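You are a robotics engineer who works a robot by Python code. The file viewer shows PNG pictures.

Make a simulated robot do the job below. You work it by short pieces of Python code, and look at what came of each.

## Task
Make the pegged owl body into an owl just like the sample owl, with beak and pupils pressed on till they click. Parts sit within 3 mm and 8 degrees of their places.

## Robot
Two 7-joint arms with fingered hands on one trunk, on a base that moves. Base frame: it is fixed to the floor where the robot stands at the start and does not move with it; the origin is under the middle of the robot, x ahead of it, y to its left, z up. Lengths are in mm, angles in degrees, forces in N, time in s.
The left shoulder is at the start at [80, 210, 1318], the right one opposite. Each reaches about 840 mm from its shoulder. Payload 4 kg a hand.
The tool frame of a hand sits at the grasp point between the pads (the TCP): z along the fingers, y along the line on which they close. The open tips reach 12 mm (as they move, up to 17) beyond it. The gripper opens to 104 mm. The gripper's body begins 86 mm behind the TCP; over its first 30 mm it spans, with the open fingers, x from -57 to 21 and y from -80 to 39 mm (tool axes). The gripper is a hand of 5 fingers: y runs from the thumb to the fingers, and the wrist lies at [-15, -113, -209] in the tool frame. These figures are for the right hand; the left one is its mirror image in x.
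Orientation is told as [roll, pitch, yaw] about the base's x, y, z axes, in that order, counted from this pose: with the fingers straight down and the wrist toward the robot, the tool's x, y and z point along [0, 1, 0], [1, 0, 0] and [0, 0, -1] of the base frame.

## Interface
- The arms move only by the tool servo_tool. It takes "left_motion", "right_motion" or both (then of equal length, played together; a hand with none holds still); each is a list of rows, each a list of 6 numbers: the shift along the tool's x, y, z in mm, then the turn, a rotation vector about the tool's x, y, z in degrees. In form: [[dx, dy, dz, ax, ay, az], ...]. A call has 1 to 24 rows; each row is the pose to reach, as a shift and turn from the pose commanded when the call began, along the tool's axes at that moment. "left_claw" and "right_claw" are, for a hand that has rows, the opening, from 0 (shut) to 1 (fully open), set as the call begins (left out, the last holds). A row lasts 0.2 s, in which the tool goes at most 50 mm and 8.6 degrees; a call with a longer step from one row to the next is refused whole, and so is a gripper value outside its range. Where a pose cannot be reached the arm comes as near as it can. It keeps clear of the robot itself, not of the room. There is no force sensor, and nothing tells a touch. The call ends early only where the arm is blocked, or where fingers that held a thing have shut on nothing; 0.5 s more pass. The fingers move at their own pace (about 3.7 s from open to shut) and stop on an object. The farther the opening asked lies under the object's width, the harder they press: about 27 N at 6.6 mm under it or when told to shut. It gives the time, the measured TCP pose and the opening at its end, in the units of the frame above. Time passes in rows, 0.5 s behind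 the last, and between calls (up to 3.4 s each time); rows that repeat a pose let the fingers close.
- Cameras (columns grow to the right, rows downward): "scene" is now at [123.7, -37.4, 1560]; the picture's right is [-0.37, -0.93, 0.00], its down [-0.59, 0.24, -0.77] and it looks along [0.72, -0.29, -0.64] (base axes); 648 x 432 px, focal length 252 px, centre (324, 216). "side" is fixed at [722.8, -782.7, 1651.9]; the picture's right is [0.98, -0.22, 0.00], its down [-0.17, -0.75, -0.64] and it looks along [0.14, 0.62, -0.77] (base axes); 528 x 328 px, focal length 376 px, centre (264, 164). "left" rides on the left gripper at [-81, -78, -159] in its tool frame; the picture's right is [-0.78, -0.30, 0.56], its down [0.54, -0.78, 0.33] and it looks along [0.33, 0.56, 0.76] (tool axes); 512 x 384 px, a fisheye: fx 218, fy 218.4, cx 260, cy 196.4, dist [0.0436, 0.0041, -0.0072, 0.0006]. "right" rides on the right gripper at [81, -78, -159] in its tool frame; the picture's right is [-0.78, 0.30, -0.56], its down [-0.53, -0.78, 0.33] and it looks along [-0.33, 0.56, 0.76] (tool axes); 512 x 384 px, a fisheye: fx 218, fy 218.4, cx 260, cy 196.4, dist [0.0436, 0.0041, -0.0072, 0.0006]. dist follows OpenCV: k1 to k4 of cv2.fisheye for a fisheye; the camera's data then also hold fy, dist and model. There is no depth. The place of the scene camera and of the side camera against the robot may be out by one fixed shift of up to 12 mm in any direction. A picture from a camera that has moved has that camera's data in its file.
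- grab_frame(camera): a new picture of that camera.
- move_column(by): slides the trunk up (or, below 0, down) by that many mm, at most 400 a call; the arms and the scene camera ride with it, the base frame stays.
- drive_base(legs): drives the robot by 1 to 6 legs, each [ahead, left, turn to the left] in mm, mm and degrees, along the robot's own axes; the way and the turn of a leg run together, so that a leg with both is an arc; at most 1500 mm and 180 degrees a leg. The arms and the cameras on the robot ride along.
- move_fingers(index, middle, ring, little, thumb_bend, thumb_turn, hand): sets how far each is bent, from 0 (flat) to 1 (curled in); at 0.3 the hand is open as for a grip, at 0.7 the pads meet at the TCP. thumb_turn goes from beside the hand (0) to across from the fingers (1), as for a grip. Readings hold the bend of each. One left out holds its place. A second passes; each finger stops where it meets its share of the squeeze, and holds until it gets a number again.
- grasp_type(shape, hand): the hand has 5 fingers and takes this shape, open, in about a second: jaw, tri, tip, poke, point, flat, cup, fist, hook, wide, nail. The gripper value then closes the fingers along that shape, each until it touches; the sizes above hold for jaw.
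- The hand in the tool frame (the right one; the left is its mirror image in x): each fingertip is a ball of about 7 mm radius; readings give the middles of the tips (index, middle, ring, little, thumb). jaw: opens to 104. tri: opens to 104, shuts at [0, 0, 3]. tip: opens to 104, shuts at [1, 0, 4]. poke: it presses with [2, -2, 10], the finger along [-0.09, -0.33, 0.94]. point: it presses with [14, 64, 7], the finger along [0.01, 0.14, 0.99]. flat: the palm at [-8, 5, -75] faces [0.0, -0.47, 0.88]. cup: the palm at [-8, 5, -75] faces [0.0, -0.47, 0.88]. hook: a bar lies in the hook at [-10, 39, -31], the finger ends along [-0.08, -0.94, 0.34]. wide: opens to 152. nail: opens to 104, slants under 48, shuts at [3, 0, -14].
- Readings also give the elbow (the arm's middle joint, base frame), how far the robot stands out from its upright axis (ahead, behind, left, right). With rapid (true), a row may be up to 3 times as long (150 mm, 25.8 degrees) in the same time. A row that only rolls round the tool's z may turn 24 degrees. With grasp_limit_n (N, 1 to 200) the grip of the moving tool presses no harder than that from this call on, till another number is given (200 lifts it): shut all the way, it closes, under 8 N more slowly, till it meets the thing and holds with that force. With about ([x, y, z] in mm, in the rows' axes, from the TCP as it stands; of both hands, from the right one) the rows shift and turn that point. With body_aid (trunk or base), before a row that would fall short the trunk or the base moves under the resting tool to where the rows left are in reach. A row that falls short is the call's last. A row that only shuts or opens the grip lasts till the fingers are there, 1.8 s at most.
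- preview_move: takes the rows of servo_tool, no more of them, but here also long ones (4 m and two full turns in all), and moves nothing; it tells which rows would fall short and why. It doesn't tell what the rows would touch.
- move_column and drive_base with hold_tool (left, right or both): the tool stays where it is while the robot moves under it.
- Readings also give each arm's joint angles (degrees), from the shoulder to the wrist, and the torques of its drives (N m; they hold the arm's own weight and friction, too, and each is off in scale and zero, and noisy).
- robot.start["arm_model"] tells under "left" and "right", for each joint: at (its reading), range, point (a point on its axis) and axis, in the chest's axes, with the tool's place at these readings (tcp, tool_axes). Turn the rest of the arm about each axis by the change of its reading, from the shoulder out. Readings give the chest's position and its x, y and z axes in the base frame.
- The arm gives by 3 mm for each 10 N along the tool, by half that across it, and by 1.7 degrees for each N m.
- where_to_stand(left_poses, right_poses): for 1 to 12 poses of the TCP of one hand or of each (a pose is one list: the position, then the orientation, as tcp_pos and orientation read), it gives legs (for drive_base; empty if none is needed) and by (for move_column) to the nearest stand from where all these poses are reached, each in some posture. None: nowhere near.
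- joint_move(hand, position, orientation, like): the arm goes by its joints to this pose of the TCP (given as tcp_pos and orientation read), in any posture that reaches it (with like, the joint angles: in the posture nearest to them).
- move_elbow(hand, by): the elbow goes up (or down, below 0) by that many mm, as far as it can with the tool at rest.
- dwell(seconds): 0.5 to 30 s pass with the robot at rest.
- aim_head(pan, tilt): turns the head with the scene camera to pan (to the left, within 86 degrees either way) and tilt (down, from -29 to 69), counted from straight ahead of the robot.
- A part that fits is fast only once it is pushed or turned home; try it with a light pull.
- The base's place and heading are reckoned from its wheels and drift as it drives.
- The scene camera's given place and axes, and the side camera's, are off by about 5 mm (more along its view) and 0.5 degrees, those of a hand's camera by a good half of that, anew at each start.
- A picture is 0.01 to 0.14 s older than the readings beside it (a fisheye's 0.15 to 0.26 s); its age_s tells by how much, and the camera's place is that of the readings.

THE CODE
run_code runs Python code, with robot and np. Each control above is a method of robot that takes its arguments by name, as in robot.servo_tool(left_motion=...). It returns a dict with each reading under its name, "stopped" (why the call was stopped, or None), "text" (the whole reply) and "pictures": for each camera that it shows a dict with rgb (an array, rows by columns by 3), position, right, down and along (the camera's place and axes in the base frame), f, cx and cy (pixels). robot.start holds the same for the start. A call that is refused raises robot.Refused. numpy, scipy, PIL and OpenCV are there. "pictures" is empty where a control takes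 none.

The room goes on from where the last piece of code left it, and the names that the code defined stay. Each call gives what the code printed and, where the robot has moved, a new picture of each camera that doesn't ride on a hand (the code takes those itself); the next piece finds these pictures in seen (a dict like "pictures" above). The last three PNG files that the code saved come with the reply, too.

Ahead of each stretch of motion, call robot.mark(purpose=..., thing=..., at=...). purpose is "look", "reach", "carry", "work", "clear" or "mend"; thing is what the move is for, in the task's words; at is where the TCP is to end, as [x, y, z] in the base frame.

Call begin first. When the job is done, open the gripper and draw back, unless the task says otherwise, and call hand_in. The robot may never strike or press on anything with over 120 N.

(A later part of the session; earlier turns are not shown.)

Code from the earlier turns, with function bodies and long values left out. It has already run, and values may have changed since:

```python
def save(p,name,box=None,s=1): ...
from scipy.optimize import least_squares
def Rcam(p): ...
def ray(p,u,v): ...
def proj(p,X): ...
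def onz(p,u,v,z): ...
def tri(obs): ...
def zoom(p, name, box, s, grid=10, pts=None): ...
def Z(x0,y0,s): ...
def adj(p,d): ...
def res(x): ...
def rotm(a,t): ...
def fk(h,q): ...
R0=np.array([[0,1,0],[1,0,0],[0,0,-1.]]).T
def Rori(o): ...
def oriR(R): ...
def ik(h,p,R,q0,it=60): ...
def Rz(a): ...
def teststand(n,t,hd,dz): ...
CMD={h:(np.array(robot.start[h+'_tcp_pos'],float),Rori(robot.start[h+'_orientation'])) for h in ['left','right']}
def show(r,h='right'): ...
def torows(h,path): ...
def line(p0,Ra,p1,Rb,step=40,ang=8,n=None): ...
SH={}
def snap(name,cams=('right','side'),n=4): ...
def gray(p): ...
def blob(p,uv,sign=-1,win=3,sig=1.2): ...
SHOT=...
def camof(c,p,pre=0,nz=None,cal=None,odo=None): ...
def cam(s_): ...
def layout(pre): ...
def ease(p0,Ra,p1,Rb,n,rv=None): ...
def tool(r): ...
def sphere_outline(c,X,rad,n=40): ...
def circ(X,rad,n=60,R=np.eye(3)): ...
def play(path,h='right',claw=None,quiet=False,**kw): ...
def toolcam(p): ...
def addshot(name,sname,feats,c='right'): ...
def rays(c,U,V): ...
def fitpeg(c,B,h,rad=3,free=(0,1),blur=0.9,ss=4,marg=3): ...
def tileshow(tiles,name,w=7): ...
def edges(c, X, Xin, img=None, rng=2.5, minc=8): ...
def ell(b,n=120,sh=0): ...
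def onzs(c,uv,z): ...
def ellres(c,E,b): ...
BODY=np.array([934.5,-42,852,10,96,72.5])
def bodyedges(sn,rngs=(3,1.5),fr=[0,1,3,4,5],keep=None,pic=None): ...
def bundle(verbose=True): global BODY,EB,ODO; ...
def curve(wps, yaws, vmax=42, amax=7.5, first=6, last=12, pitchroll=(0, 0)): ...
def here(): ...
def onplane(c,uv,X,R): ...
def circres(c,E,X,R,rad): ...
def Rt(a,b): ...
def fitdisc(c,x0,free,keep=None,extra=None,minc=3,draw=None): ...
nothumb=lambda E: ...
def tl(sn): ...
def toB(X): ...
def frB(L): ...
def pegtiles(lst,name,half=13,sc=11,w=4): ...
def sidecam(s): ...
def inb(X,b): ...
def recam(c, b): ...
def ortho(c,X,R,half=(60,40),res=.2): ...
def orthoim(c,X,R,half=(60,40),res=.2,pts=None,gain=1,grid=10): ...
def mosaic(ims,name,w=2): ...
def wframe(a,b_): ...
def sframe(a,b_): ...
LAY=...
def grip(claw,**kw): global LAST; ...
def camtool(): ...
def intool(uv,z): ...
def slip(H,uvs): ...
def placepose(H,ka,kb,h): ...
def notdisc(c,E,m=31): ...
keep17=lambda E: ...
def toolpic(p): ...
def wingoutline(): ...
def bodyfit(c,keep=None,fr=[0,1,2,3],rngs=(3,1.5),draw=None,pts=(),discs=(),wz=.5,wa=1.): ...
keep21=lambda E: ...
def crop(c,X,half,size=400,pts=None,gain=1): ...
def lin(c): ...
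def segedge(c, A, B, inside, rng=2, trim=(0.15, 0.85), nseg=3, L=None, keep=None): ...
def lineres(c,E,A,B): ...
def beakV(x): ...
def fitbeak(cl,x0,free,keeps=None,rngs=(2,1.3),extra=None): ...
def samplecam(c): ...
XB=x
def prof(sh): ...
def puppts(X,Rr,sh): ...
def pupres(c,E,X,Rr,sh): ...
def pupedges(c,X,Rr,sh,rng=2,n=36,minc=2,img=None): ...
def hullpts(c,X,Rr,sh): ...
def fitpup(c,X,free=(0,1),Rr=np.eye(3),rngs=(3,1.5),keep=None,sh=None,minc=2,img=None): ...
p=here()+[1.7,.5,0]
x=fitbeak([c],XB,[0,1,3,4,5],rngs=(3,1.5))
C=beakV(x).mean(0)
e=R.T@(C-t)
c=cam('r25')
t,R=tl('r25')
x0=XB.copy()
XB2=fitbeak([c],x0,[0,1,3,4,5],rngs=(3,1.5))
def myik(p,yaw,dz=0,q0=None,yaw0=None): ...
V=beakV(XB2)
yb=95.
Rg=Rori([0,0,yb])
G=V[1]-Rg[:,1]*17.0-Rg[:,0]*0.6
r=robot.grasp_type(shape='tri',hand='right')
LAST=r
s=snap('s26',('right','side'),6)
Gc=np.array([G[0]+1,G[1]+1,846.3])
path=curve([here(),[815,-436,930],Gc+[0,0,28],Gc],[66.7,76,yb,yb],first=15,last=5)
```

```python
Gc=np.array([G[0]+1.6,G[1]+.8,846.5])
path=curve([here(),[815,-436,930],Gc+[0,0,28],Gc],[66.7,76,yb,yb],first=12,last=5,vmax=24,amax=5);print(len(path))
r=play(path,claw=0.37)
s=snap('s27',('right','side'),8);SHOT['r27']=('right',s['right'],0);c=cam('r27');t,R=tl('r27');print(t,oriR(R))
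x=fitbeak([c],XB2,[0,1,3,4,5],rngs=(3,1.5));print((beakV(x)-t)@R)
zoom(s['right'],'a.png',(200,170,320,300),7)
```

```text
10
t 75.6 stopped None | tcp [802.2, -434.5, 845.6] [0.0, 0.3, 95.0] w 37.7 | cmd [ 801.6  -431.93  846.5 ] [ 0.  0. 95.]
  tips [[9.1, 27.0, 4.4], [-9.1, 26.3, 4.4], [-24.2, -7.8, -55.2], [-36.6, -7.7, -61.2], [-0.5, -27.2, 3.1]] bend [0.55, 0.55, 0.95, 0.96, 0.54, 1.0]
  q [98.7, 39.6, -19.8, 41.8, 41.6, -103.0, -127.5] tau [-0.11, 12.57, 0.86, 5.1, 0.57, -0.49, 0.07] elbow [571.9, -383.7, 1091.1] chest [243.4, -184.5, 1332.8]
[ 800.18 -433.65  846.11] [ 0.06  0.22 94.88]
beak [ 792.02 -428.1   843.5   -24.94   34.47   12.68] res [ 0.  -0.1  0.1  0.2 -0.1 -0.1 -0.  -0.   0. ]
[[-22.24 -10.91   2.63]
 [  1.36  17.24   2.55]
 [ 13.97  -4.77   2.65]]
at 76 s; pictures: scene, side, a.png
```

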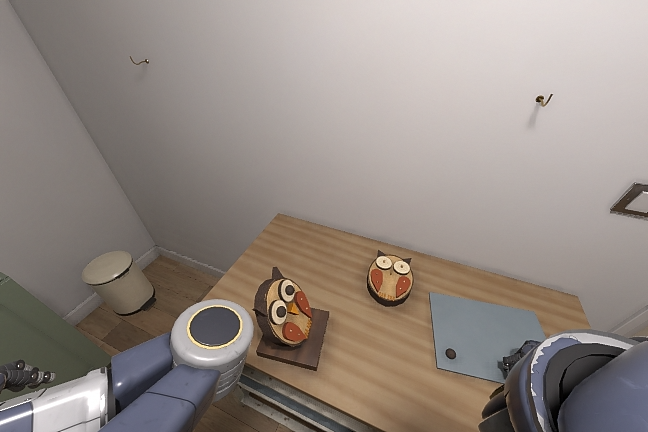

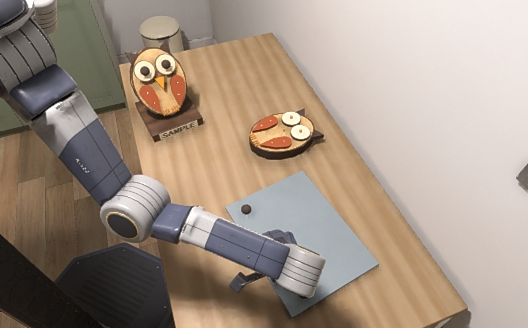

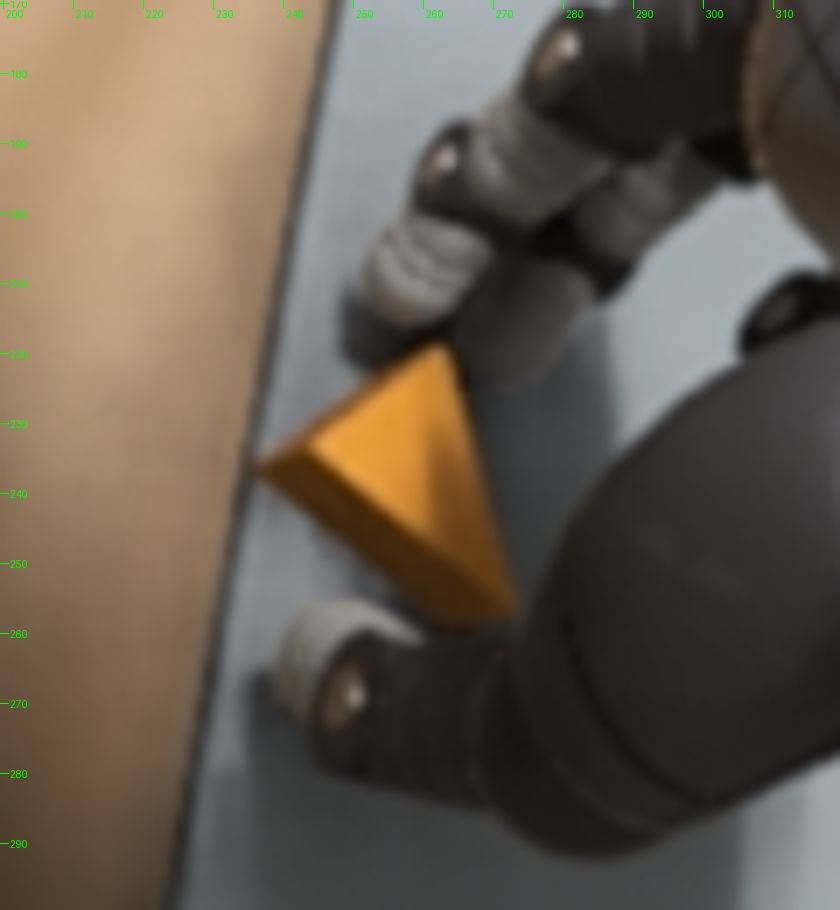

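```python
XB3=x.copy()
grip(0.118,grasp_limit_n=8)
s=snap('s28',('right',),8);SHOT['r28']=('right',s['right'],0);c=cam('r28');t,R=tl('r28');print(t,oriR(R))
zoom(np.clip(s['right']['rgb']*1.2,0,255),'a.png',(200,170,320,300),7)
```

```text
t 76.9 stopped None | tcp [802.4, -434.5, 845.9] [0.1, 0.3, 94.8] w 14.9 | cmd [ 801.6  -431.93  846.5 ] [ 0.  0. 95.]
  tips [[7.6, 12.7, 3.9], [-8.9, 12.1, 4.5], [-25.6, -6.9, -58.9], [-36.2, -7.2, -64.9], [-0.2, -14.8, 2.9]] bend [0.66, 0.66, 0.98, 0.99, 0.64, 1.0]
  q [98.7, 39.6, -19.8, 42.0, 41.6, -103.1, -127.5] tau [-0.23, 12.53, 0.83, 4.95, 0.56, -0.51, 0.08] elbow [572.7, -385.8, 1088.9] chest [243.3, -184.5, 1332.8]
[ 800.35 -433.76  846.48] [-0.01  0.25 94.84]
at 77 s; pictures: scene, side, a.png
```

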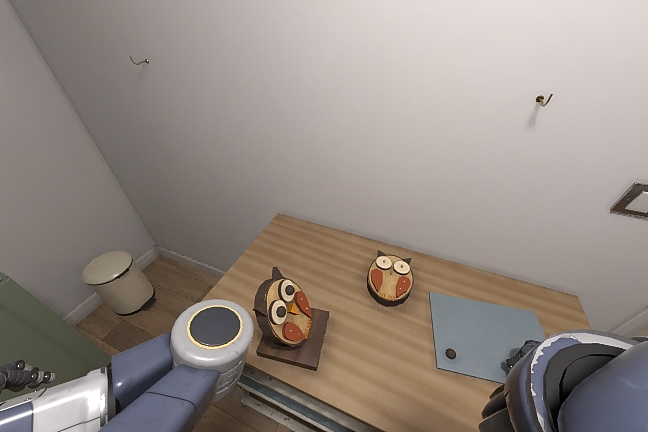

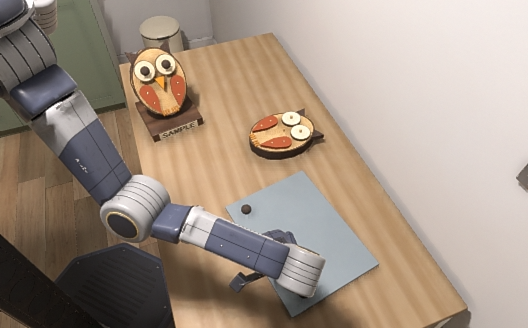

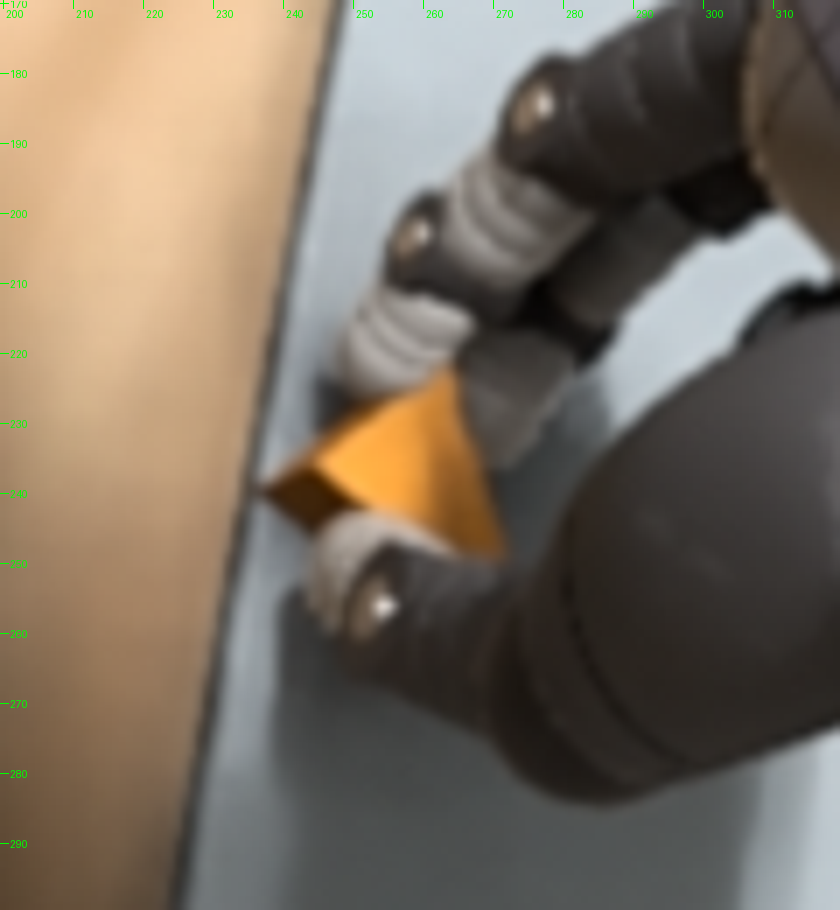

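```python
robot.mark(purpose='carry',thing='beak',at=[943,-44,876])
p=here()
r=play([(p+[0,0,z],Rg) for z in [2,7,15,25]])
s=snap('s29',('right','side'),8);SHOT['r29']=('right',s['right'],0);c=cam('r29');t,R=tl('r29');print(t,oriR(R))
mosaic([zoom(np.clip(SH[k]['right']['rgb']*1.2,0,255),'/tmp/t.jpg',(220,190,295,275),8) for k in ['s28','s29']],'a.png')
```

```text
t 78.2 stopped None | tcp [801.9, -435.3, 871.9] [0.0, 0.3, 94.8] w 13.5 | cmd [ 801.6  -431.93  871.5 ] [ 0.  0. 95.]
  tips [[8.1, 12.0, 2.9], [-8.8, 11.5, 4.0], [-25.7, -5.6, -63.7], [-37.5, -5.7, -69.9], [-0.2, -14.8, 2.9]] bend [0.67, 0.66, 1.0, 1.0, 0.64, 1.0]
  q [99.3, 39.3, -19.3, 47.3, 41.8, -107.3, -124.8] tau [-0.59, 13.17, 0.89, 4.65, 0.62, -0.43, 0.03] elbow [566.6, -382.6, 1089.0] chest [243.2, -184.4, 1332.8]
[ 801.6  -433.36  872.9 ] [-0.06  0.14 94.75]
at 78 s; pictures: scene, side, a.png
```

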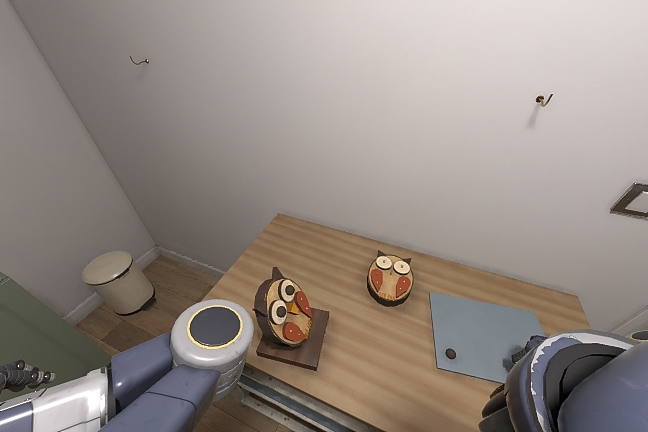

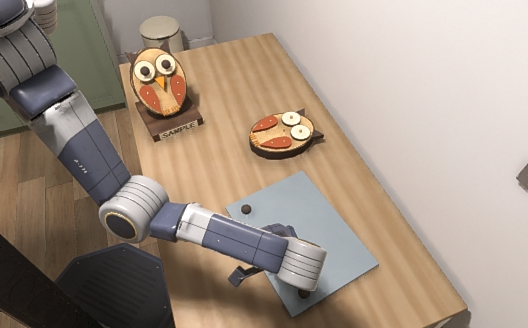

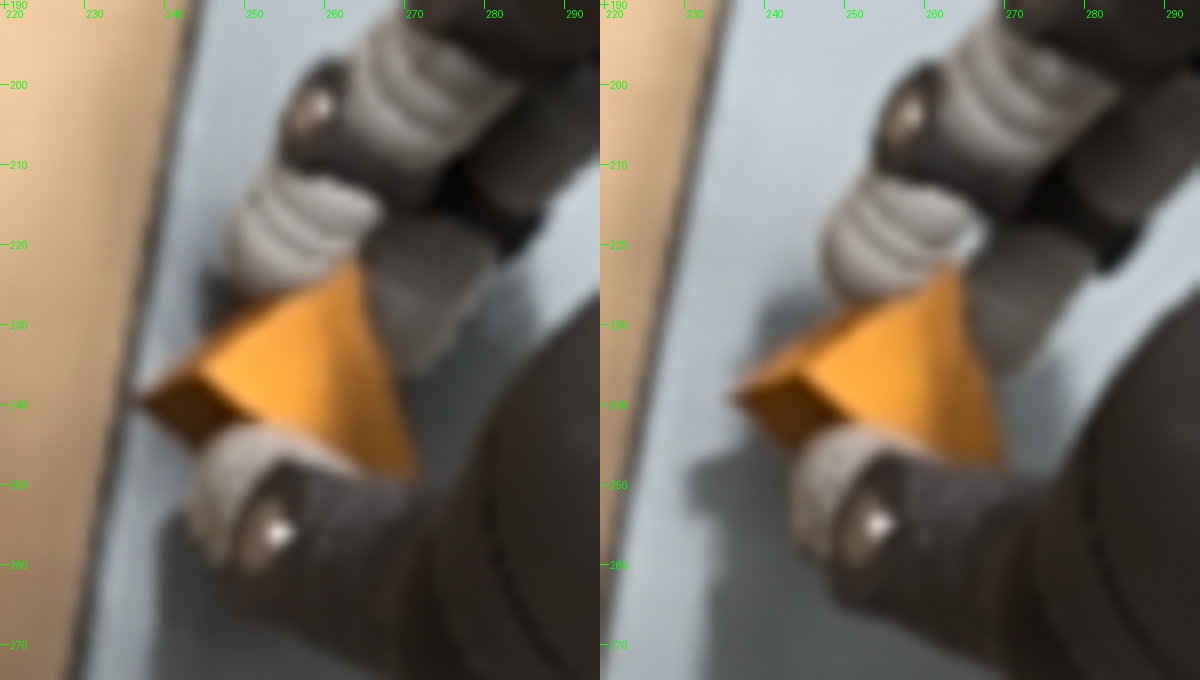

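```python
BL,BW,BH,HO=34.6,13.0,17.3,11.1
BV=np.array([[BL-HO,0,0],[-HO,BW,0],[-HO,-BW,0],[BL-HO,0,-BH],[-HO,BW,-BH],[-HO,-BW,-BH]])   # origin: top face above the hole
def upcam(p):
    # camera in an upright hand frame (x = tool y, y = tool x, z up)
    q=toolpic(p);q['position']=R0@q['position']
    for k in ['right','down','along']: q[k]=R0@q[k]
    return q
def BR(x): return Rt(x[3],x[4])@Rz(x[5])
SEG=[(1,2,(.2,.85),3),(1,0,(.15,.62),3),(2,0,(.03,.2),1),(2,5,(.15,.85),2),(5,3,(.03,.22),1),(5,4,(.08,.35),1)]
def fitprism(c,x0,sig,rngs=(1.8,1.1,.9),segs=SEG):
    x=np.array(x0,float);L=lin(c)
    for rng in rngs:
        V=BV@BR(x).T+x[:3];D=[(i,j,segedge(c,V[i],V[j],V.mean(0),rng,tr,n,L)) for i,j,tr,n in segs]
        def f(z):
            V=BV@BR(z).T+z[:3];return np.concatenate([lineres(c,E,V[i],V[j]) for i,j,E in D]+[.2*(z-x0)/np.array(sig)])
        s_=least_squares(f,x,loss='soft_l1',f_scale=.2);x=s_.x
    print('prism',x,'hole',x[:3]-BR(x)[:,2]*BH,s_.fun[:-6].round(1));return x
def prismpts(x,segs=SEG):
    V=BV@BR(x).T+x[:3];return np.vstack([np.linspace(V[i],V[j],10) for i,j,_,_ in segs])
x27=fitprism(upcam(SH['s27']['right']),[.7,-2,-2.6,0,0,-120],[5,5,.01,.01,.01,10])
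x28=fitprism(upcam(SH['s28']['right']),[-2,-3.8,-2.8,0,0,-120],[5,5,.01,.01,.01,10])
x28f=fitprism(upcam(SH['s28']['right']),x28,[5,5,.7,3,3,10])
x29=fitprism(upcam(SH['s29']['right']),x28,[5,5,.7,3,3,10])
mosaic([crop(upcam(SH[k]['right']),x28[:3],25,600,prismpts(x_),1.2) for k,x_ in [('s28',x28),('s29',x29)]],'a.png')
yaw=(BODY[3]-.15+180-x29[5]+180)%360-180;hole=x29[:3]-BR(x29)[:,2]*BH
T=frB([5.3,.2,9+6])-Rz(yaw)@hole;print(T,yaw)
T=T+[-2.5,1.5,0]
path=curve([here(),[812,-405,893],[870,-250,905],T+[-10,-30,10],T],[95,86,25,yaw+10,yaw],first=14,last=10,amax=8.3)
print(len(path),robot.preview_move(right_motion=torows('right',path))['text'])
```

```text
prism [   0.63   -1.81   -2.6     0.     -0.   -121.66] hole [  0.63  -1.81 -19.9 ] [ 0.2 -0.1 -0.4 -0.1 -0.1 -0.  -0.   0.3 -0.2 -0.3]
prism [  -1.12   -3.77   -2.8    -0.      0.   -121.87] hole [ -1.12  -3.77 -20.1 ] [-0.3  0.2  0.  -0.   0.3 -0.1  0.6 -0.2  0.5]
prism [  -1.37   -3.62   -2.55   -3.44    2.32 -124.39] hole [ -2.06  -4.66 -19.8 ] [-0.1  0.1 -0.3 -0.   0.3  0.   0.5  0.   0.1 -0. ]
prism [  -1.64   -3.97   -2.72    0.34    1.75 -123.56] hole [ -2.17  -3.87 -20.01] [-0.3  0.2  0.  -0.3  0.6 -0.  -0.3  0.3  0. ]
[945.75 -41.03 886.5 ] -46.545933105496715
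20 every row is in reach
right fingertips at the last pose, as now bent (base frame): [[958.0, -44.0, 884.0], [945.0, -56.0, 883.0], [922.0, -54.0, 951.0], [912.0, -62.0, 957.0], [933.0, -30.0, 884.0]]
at 78 s; pictures: scene, side, a.png
```

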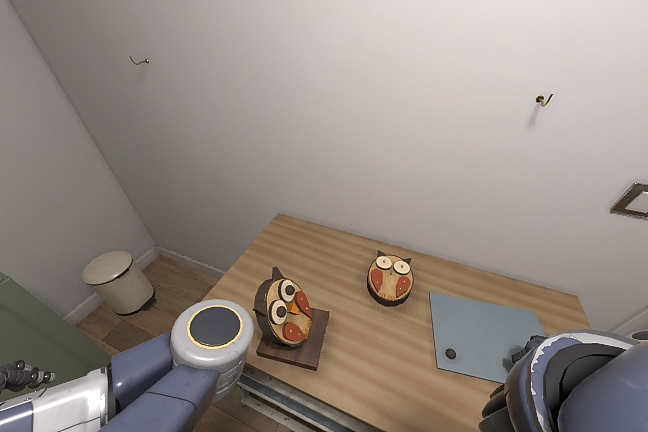

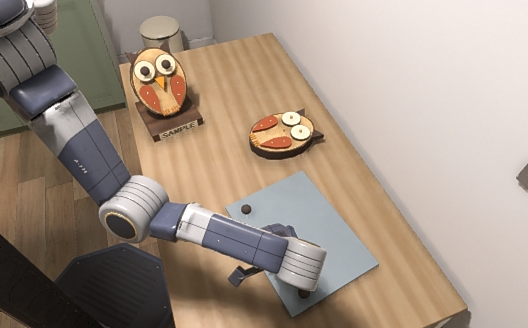

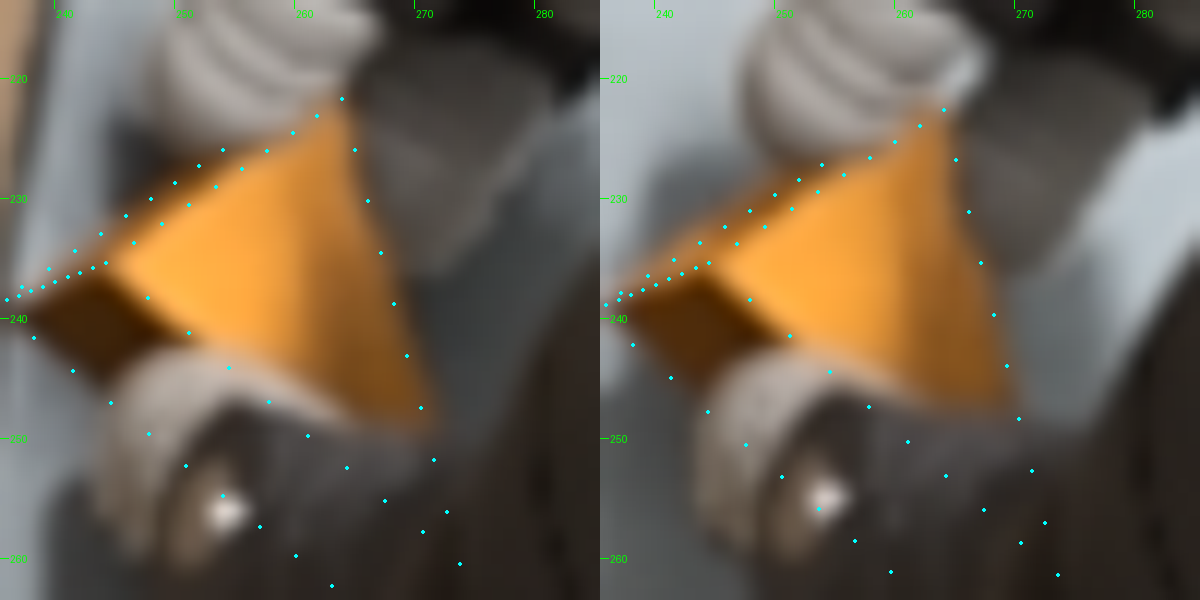

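```python
r=play(path)
s=snap('s30',('right','side','scene'),12);SHOT['r30']=('right',s['right'],0);c=cam('r30');t,R=tl('r30');print(t,oriR(R))
zoom(s['right'],'a.png',(140,110,340,340),5);zoom(s['side'],'c.png',(235,85,335,165),10)
```

```text
t 82.7 stopped None | tcp [941.9, -40.7, 886.9] [-0.1, -0.1, -46.4] w 13.1 | cmd [943.25 -39.53 886.5 ] [  0.     0.   -46.55]
  tips [[8.5, 10.5, 4.2], [-8.8, 11.5, 4.0], [-25.5, -3.7, -64.6], [-37.5, -5.7, -69.9], [-0.2, -14.8, 2.9]] bend [0.67, 0.67, 1.0, 1.0, 0.64, 1.0]
  q [26.0, 42.9, -22.7, 44.9, -22.0, -85.5, 91.2] tau [0.25, 13.69, 0.16, 5.62, -0.9, 0.03, 0.04] elbow [631.3, -175.0, 1099.9] chest [243.9, -181.8, 1333.8]
[943.33 -41.61 887.07] [ -0.12  -0.22 -46.46]
at 83 s; pictures: scene, side, a.png, c.png
```

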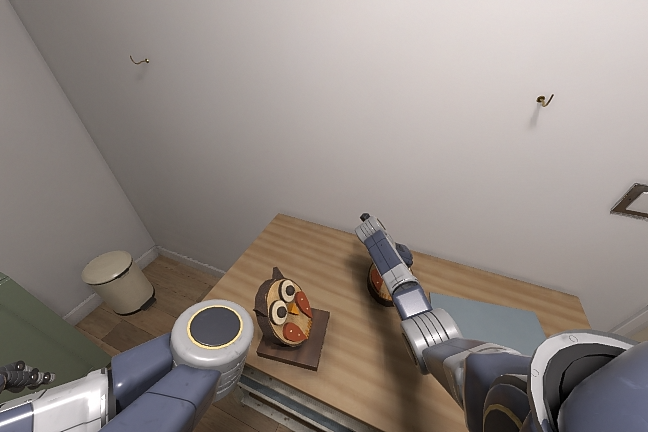

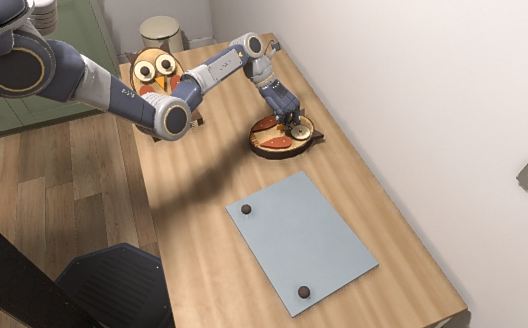

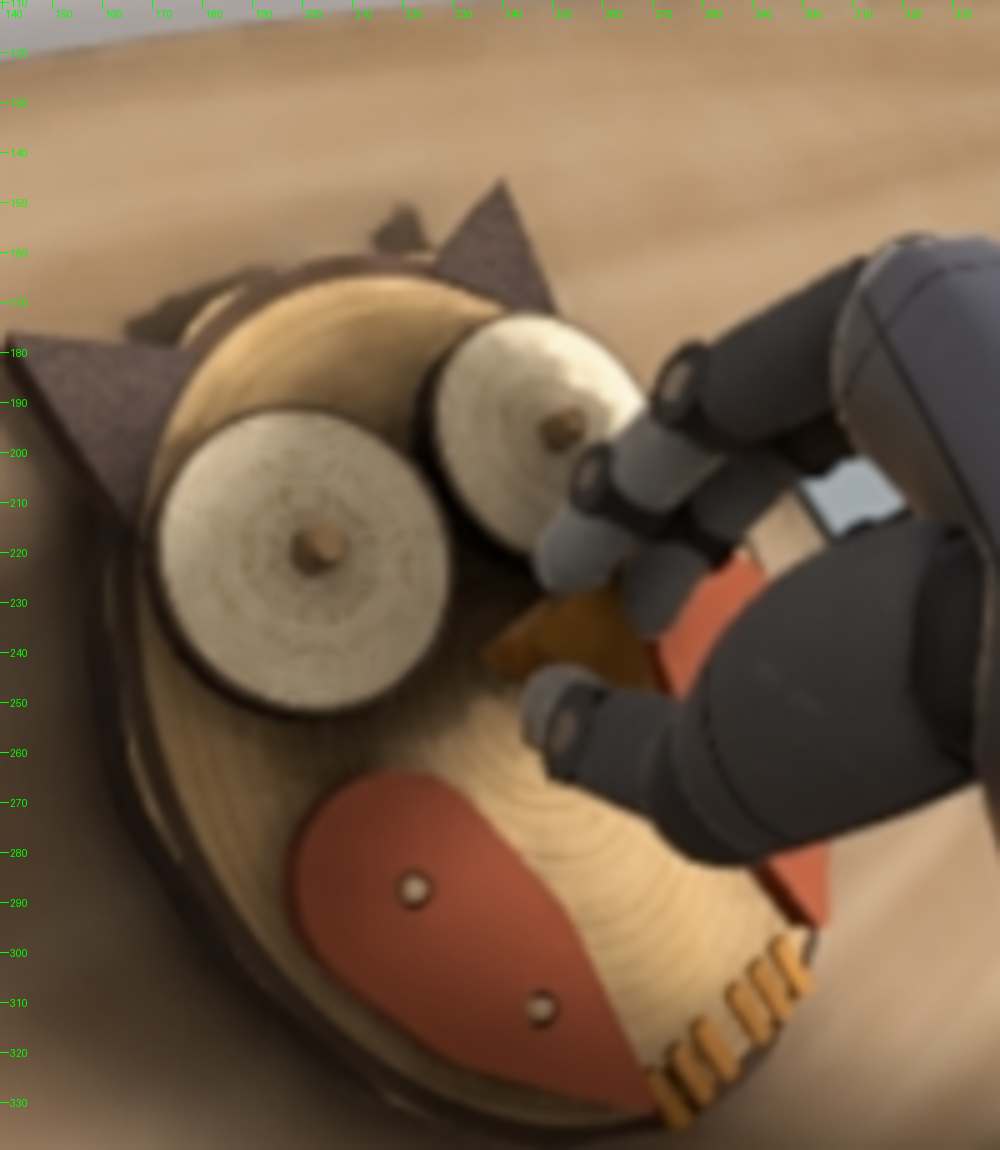

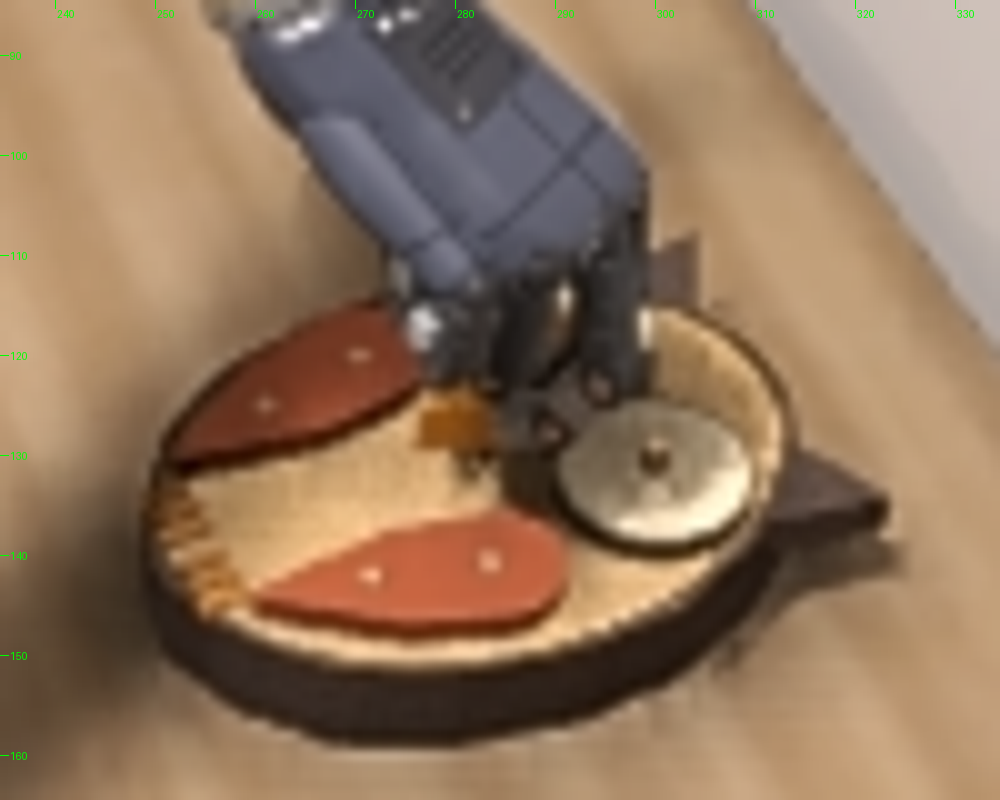

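```python
s=snap('s30',('right','side'),32);SHOT['r30']=('right',s['right'],0);c=cam('r30');t,R=tl('r30')
pp=[([*LAY[k][:2],11],blob(c,proj(c,frB([*LAY[k][:2],11])),1,4,1.8)) for k in ['L1','L2']]
keep30=lambda E:notdisc(c,E)&(E[:,0]<240)
b1=bodyfit(c,keep30,pts=pp)
b=bodyfit(c,keep30,pts=pp,discs=[([44.35,31.4,10.1],None),([44.05,-30.1,10.1],lambda E:(E[:,0]<244)|(E[:,1]<187))],draw='b.png')
x30=fitprism(upcam(s['right']),x29,[2,2,.7,3,3,5],rngs=(1.3,.9))
def beakinbody(x,t,R,b):
    M=R@R0.T;hole=t+M@(x[:3]-BR(x)[:,2]*BH);top=t+M@x[:3];d=M@BR(x)[:,0];print('hole',inb(hole,b),'top',inb(top,b),'ang',(np.degrees(np.arctan2(d[1],d[0]))-b[3])%360)
for x_ in [x29,x30]:
    for bb in [b1,b]: beakinbody(x_,t,R,bb)
cs=sidecam(s);w=lambda X:frB(inb(t+X@(R@R0.T).T,b))
Vb=BV@BR(x30).T+x30[:3];allp=np.vstack([np.linspace(Vb[i],Vb[j],8) for i,j in [(0,1),(0,2),(1,2),(0,3),(3,4),(1,4)]])
mosaic([crop(upcam(s['right']),x28[:3],25,600,None,3),crop(upcam(s['right']),x28[:3],25,600,prismpts(x30),3),crop(upcam(s['right']),x28[:3],25,600,prismpts(x29),3),crop(cs,frB([0,0,20]),12,600,w(allp),1.2)],'a.png')
```

```text
body [935.72 -43.74 852.02   9.69  94.82  72.66] 51 0.063 [array([ 0.11, -0.2 ]), array([ 0.07, -0.06])]
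body [935.54 -43.64 852.7    9.82  94.82  72.66] 128 0.125 [array([0.51, 0.12]), array([0.57, 0.23])]
prism [  -2.24   -3.84   -2.43   -0.66    0.24 -124.88] hole [ -2.32  -4.04 -19.73] [-0.1  0.5 -0.2  0.2  0.1  0.2  0.1 -0. ]
hole [ 3.45  0.37 15.04] top [ 3.65 -0.05 32.34] ang 180.3026785257451
hole [ 3.61  0.24 14.36] top [ 3.81 -0.18 31.65] ang 180.17139549839484
hole [ 3.23  0.4  15.32] top [ 3.43  0.53 32.62] ang 178.96879496008592
hole [ 3.39  0.27 14.64] top [ 3.59  0.39 31.93] ang 178.83751193273565
at 83 s; pictures: b.png, a.png
```

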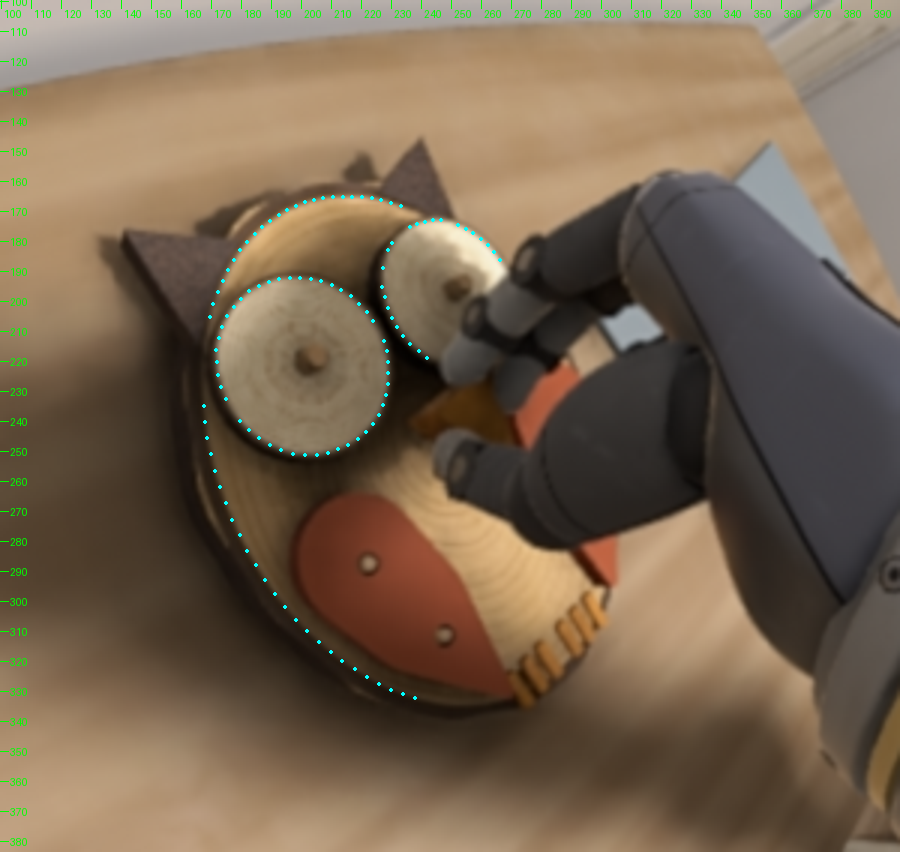

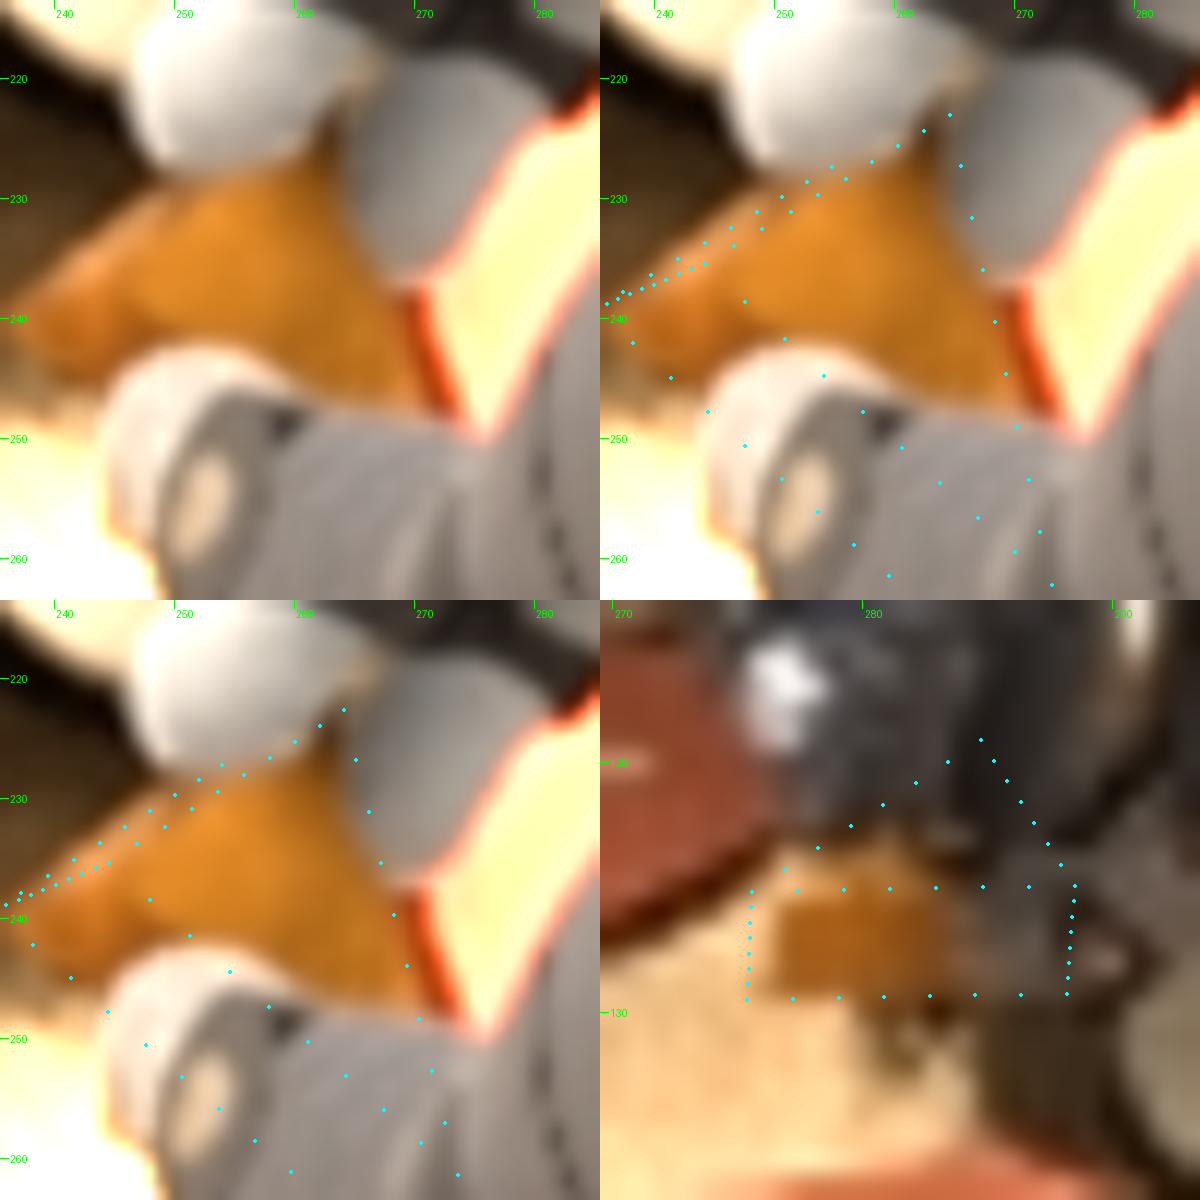

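```python
y0=yaw+.5;Rg=Rori([0,0,y0]);p=here()+Rz(BODY[3])@[1.7,0,0]
r=play([(p-[0,0,z],Rg) for z in [1.5,3.5,5.5,7.3,9.1,10.8]])
s=snap('s31',('right','side'),24);SHOT['r31']=('right',s['right'],0);c=cam('r31');t,R=tl('r31');print(t)
def reg30(c):
    pp=[([*LAY[k][:2],11],blob(c,proj(c,frB([*LAY[k][:2],11])),1,4,1.8)) for k in ['L1','L2']]
    return bodyfit(c,lambda E:notdisc(c,E)&(E[:,0]<240),pts=pp)
b=reg30(c)
x31=fitprism(upcam(s['right']),x30,[2,2,3,3,3,5],rngs=(1.8,1.3,.9));beakinbody(x31,t,R,b)
cs=sidecam(s)
mosaic([crop(upcam(SH['s30']['right']),x28[:3],25,600,None,3),crop(upcam(s['right']),x28[:3],25,600,None,3),crop(upcam(s['right']),x28[:3],25,600,prismpts(x30),3),crop(cs,frB([0,0,20]),12,600,w(allp),1.2)],'a.png')
```

```text
t 84.4 stopped None | tcp [944.1, -40.9, 874.9] [-0.2, -0.1, -46.4] w 12.9 | cmd [944.93 -39.24 875.7 ] [  0.     0.   -46.05]
  tips [[8.1, 12.2, 4.1], [-8.8, 11.5, 4.0], [-25.8, -7.4, -56.8], [-37.3, -7.3, -63.2], [-0.2, -17.2, 2.3]] bend [0.65, 0.66, 0.96, 0.97, 0.63, 1.0]
  q [25.5, 43.3, -22.6, 42.0, -22.0, -83.3, 92.3] tau [-0.19, 14.66, -0.1, 5.43, -1.02, 0.22, 0.11] elbow [634.1, -173.8, 1102.7] chest [243.7, -182.1, 1333.8]
[943.19 -40.36 875.8 ]
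body [933.66 -42.7  852.53   9.76  94.82  72.66] 48 0.069 [array([ 0.34, -0.19]), array([-0.02, -0.05])]
prism [  -2.48   -3.7    -2.16   -2.59    5.17 -124.71] hole [ -4.04  -4.48 -19.38] [-0.1  0.1 -0.1 -0.2  0.2  0.3 -0.1  0.   0. ]
hole [3.79 1.5  3.9 ] top [ 5.33  0.68 21.11] ang 179.22858248976428
at 84 s; pictures: scene, side, a.png
```

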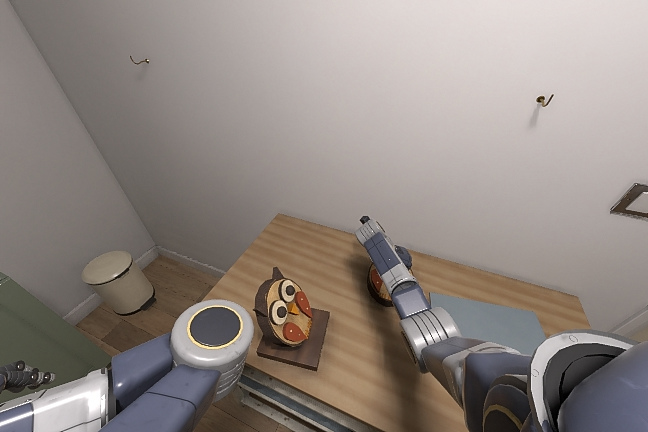

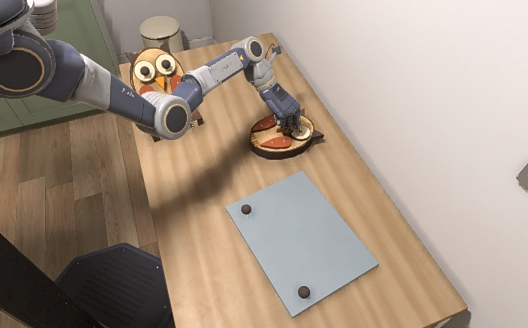

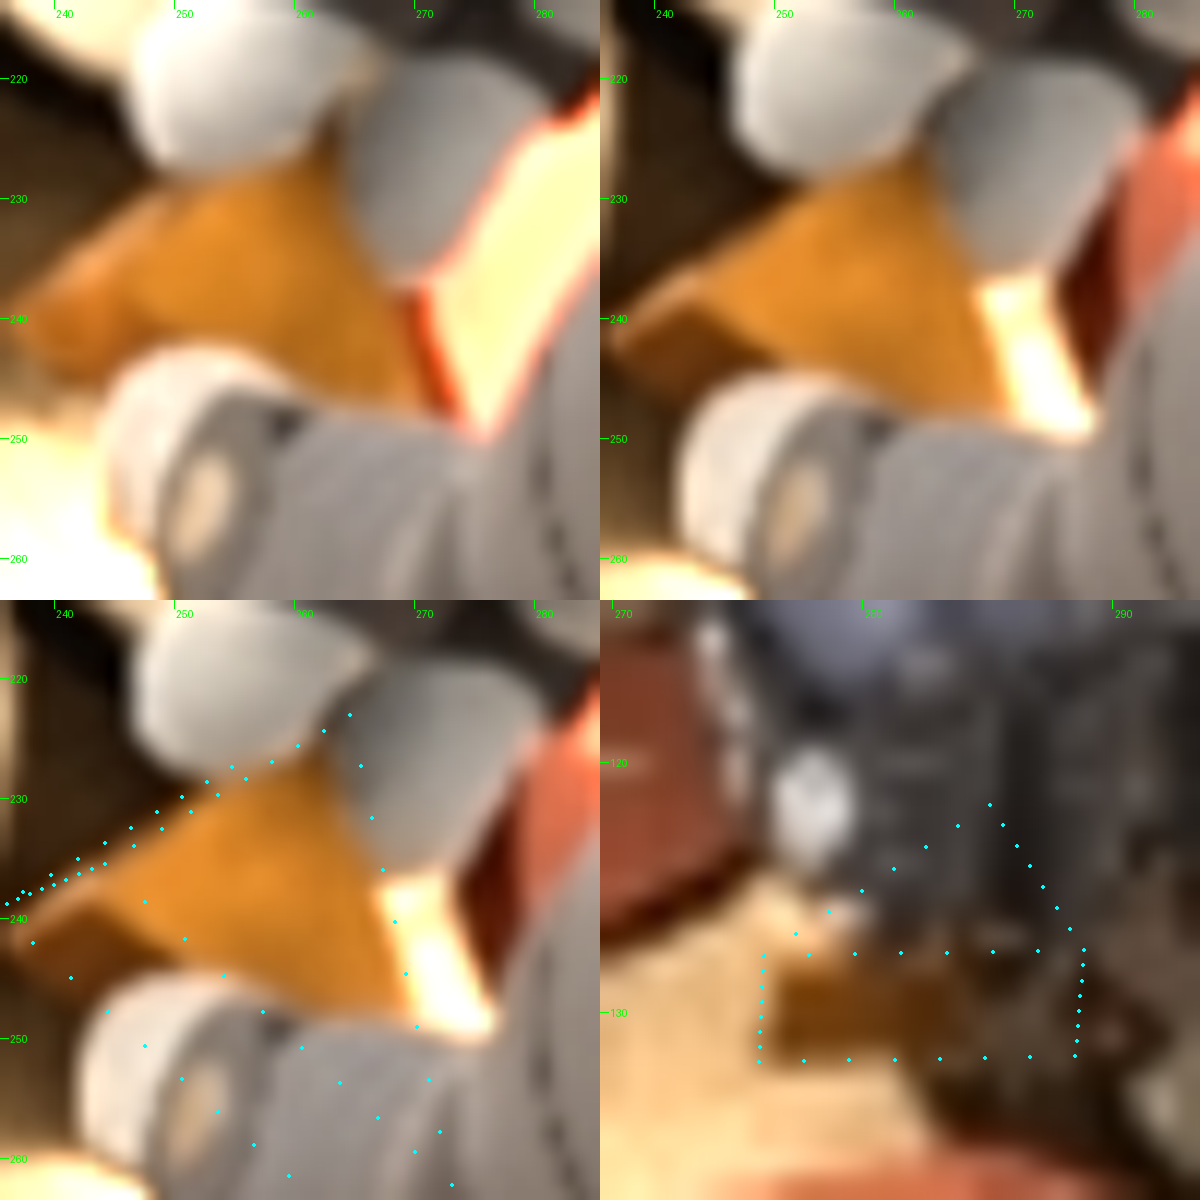

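```python
u=upcam(s['right']);res_=[]
for z0 in [-1,-2.7,-4.5,-6.5]:
    x0=np.array([0,0,z0,0,0,-123.]);Bp=onz(u,243,238.2,z0);x0[:2]=(Bp-BR(x0)@BV[2])[:2]
    x=fitprism(u,x0,[2,2,.05,5,5,5],rngs=(1.8,1.3,.9),segs=SEG[:5]);beakinbody(x,t,R,b);res_.append(x)
def wire(x):
    Vb=BV@BR(x).T+x[:3];return np.vstack([np.linspace(Vb[i],Vb[j],8) for i,j in [(0,1),(0,2),(1,2),(0,3),(3,4),(1,4)]])
mosaic([crop(u,x28[:3],25,400,prismpts(x),3) for x in res_[1:]]+[crop(cs,frB([0,0,20]),10,400,w(wire(x)),1.2) for x in res_[1:]],'a.png',3)
zoom(np.clip(s['right']['rgb']*1.4,0,255),'b.png',(140,130,320,340),5)
print(LAST['text'])
```

```text
prism [  -3.89   -2.61   -1.     -6.74   -0.57 -123.69] hole [ -3.72  -4.65 -18.18] [-0.1  0.1 -0.2 -0.   0.5  0.1  0.4  0.   0.1]
hole [3.84 1.15 5.1 ] top [ 5.45  2.46 22.28] ang 179.92943955953513
prism [  -3.2    -3.3    -2.7    -6.63   -0.46 -123.94] hole [ -3.07  -5.3  -19.88] [-0.   0.1 -0.2  0.2  0.1  0.3 -0.   0.1]
hole [3.65 0.24 3.4 ] top [ 5.26  1.5  20.58] ang 179.68536734723736
prism [  -2.45   -4.     -4.5    -5.69   -0.01 -123.62] hole [ -2.45  -5.72 -21.71] [-0.1  0.1 -0.2 -0.6  0.7  0.   0.4 -0.1 -0. ]
hole [ 3.65 -0.51  1.57] top [ 5.09  0.49 18.78] ang 180.05994015306544
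prism [  -1.61   -4.79   -6.5    -4.63   -0.09 -123.14] hole [ -1.58  -6.19 -23.74] [-0.   0.1 -0.2 -0.   0.   0.4 -0.2 -0. ]
hole [ 3.74 -1.5  -0.46] top [ 4.91 -0.66 16.78] ang 180.5921728096899
time: 84.4
left_tcp_pos: [227.5, 268.0, 1145.1]
left_orientation: [0.1, 0.1, 51.8]
left_gripper_width: 103.8
left_shape: jaw
left_bend: [0.3, 0.3, 0.3, 0.3, 0.3, 0.97]
left_fingertips: [[-6.3, 57.9, 3.0], [10.3, 58.9, 4.8], [28.1, 60.8, 0.0], [43.3, 56.7, -19.3], [0.0, -59.2, 2.0]]
left_joint angles: [-32.6, 72.1, 74.6, 137.3, -47.9, -115.5, -84.5]
left_joint torques: [1.27, 8.92, -2.29, 0.65, 0.77, -0.04, -0.08]
left_elbow: [400.6, 83.3, 1236.8]
right_tcp_pos: [944.1, -40.9, 874.9]
right_orientation: [-0.2, -0.1, -46.4]
right_gripper_width: 12.9
right_shape: tri
right_bend: [0.65, 0.66, 0.96, 0.97, 0.63, 1.0]
right_fingertips: [[8.1, 12.2, 4.1], [-8.8, 11.5, 4.0], [-25.8, -7.4, -56.8], [-37.3, -7.3, -63.2], [-0.2, -17.2, 2.3]]
right_joint angles: [25.5, 43.3, -22.6, 42.0, -22.0, -83.3, 92.3]
right_joint torques: [-0.19, 14.66, -0.1, 5.43, -1.02, 0.22, 0.11]
right_elbow: [634.1, -173.8, 1102.7]
right joints allow a turn about the tool's z of: [30.0, -150.0]
trunk travel left (down, up): [-708.0, 132.0]
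robot x, y, heading: [240.4, -183.1, 52.2]
stands out: [590.0, 270.0, 352.0, 515.0]
chest position: [243.7, -182.1, 1333.8]
chest axes: [[0.6164, 0.7874, -0.0026], [-0.7874, 0.6164, 0.0007], [0.0021, 0.0016, 1.0]]
head pan, tilt: [-21.8, 39.4]
at 84 s; pictures: a.png, b.png
```

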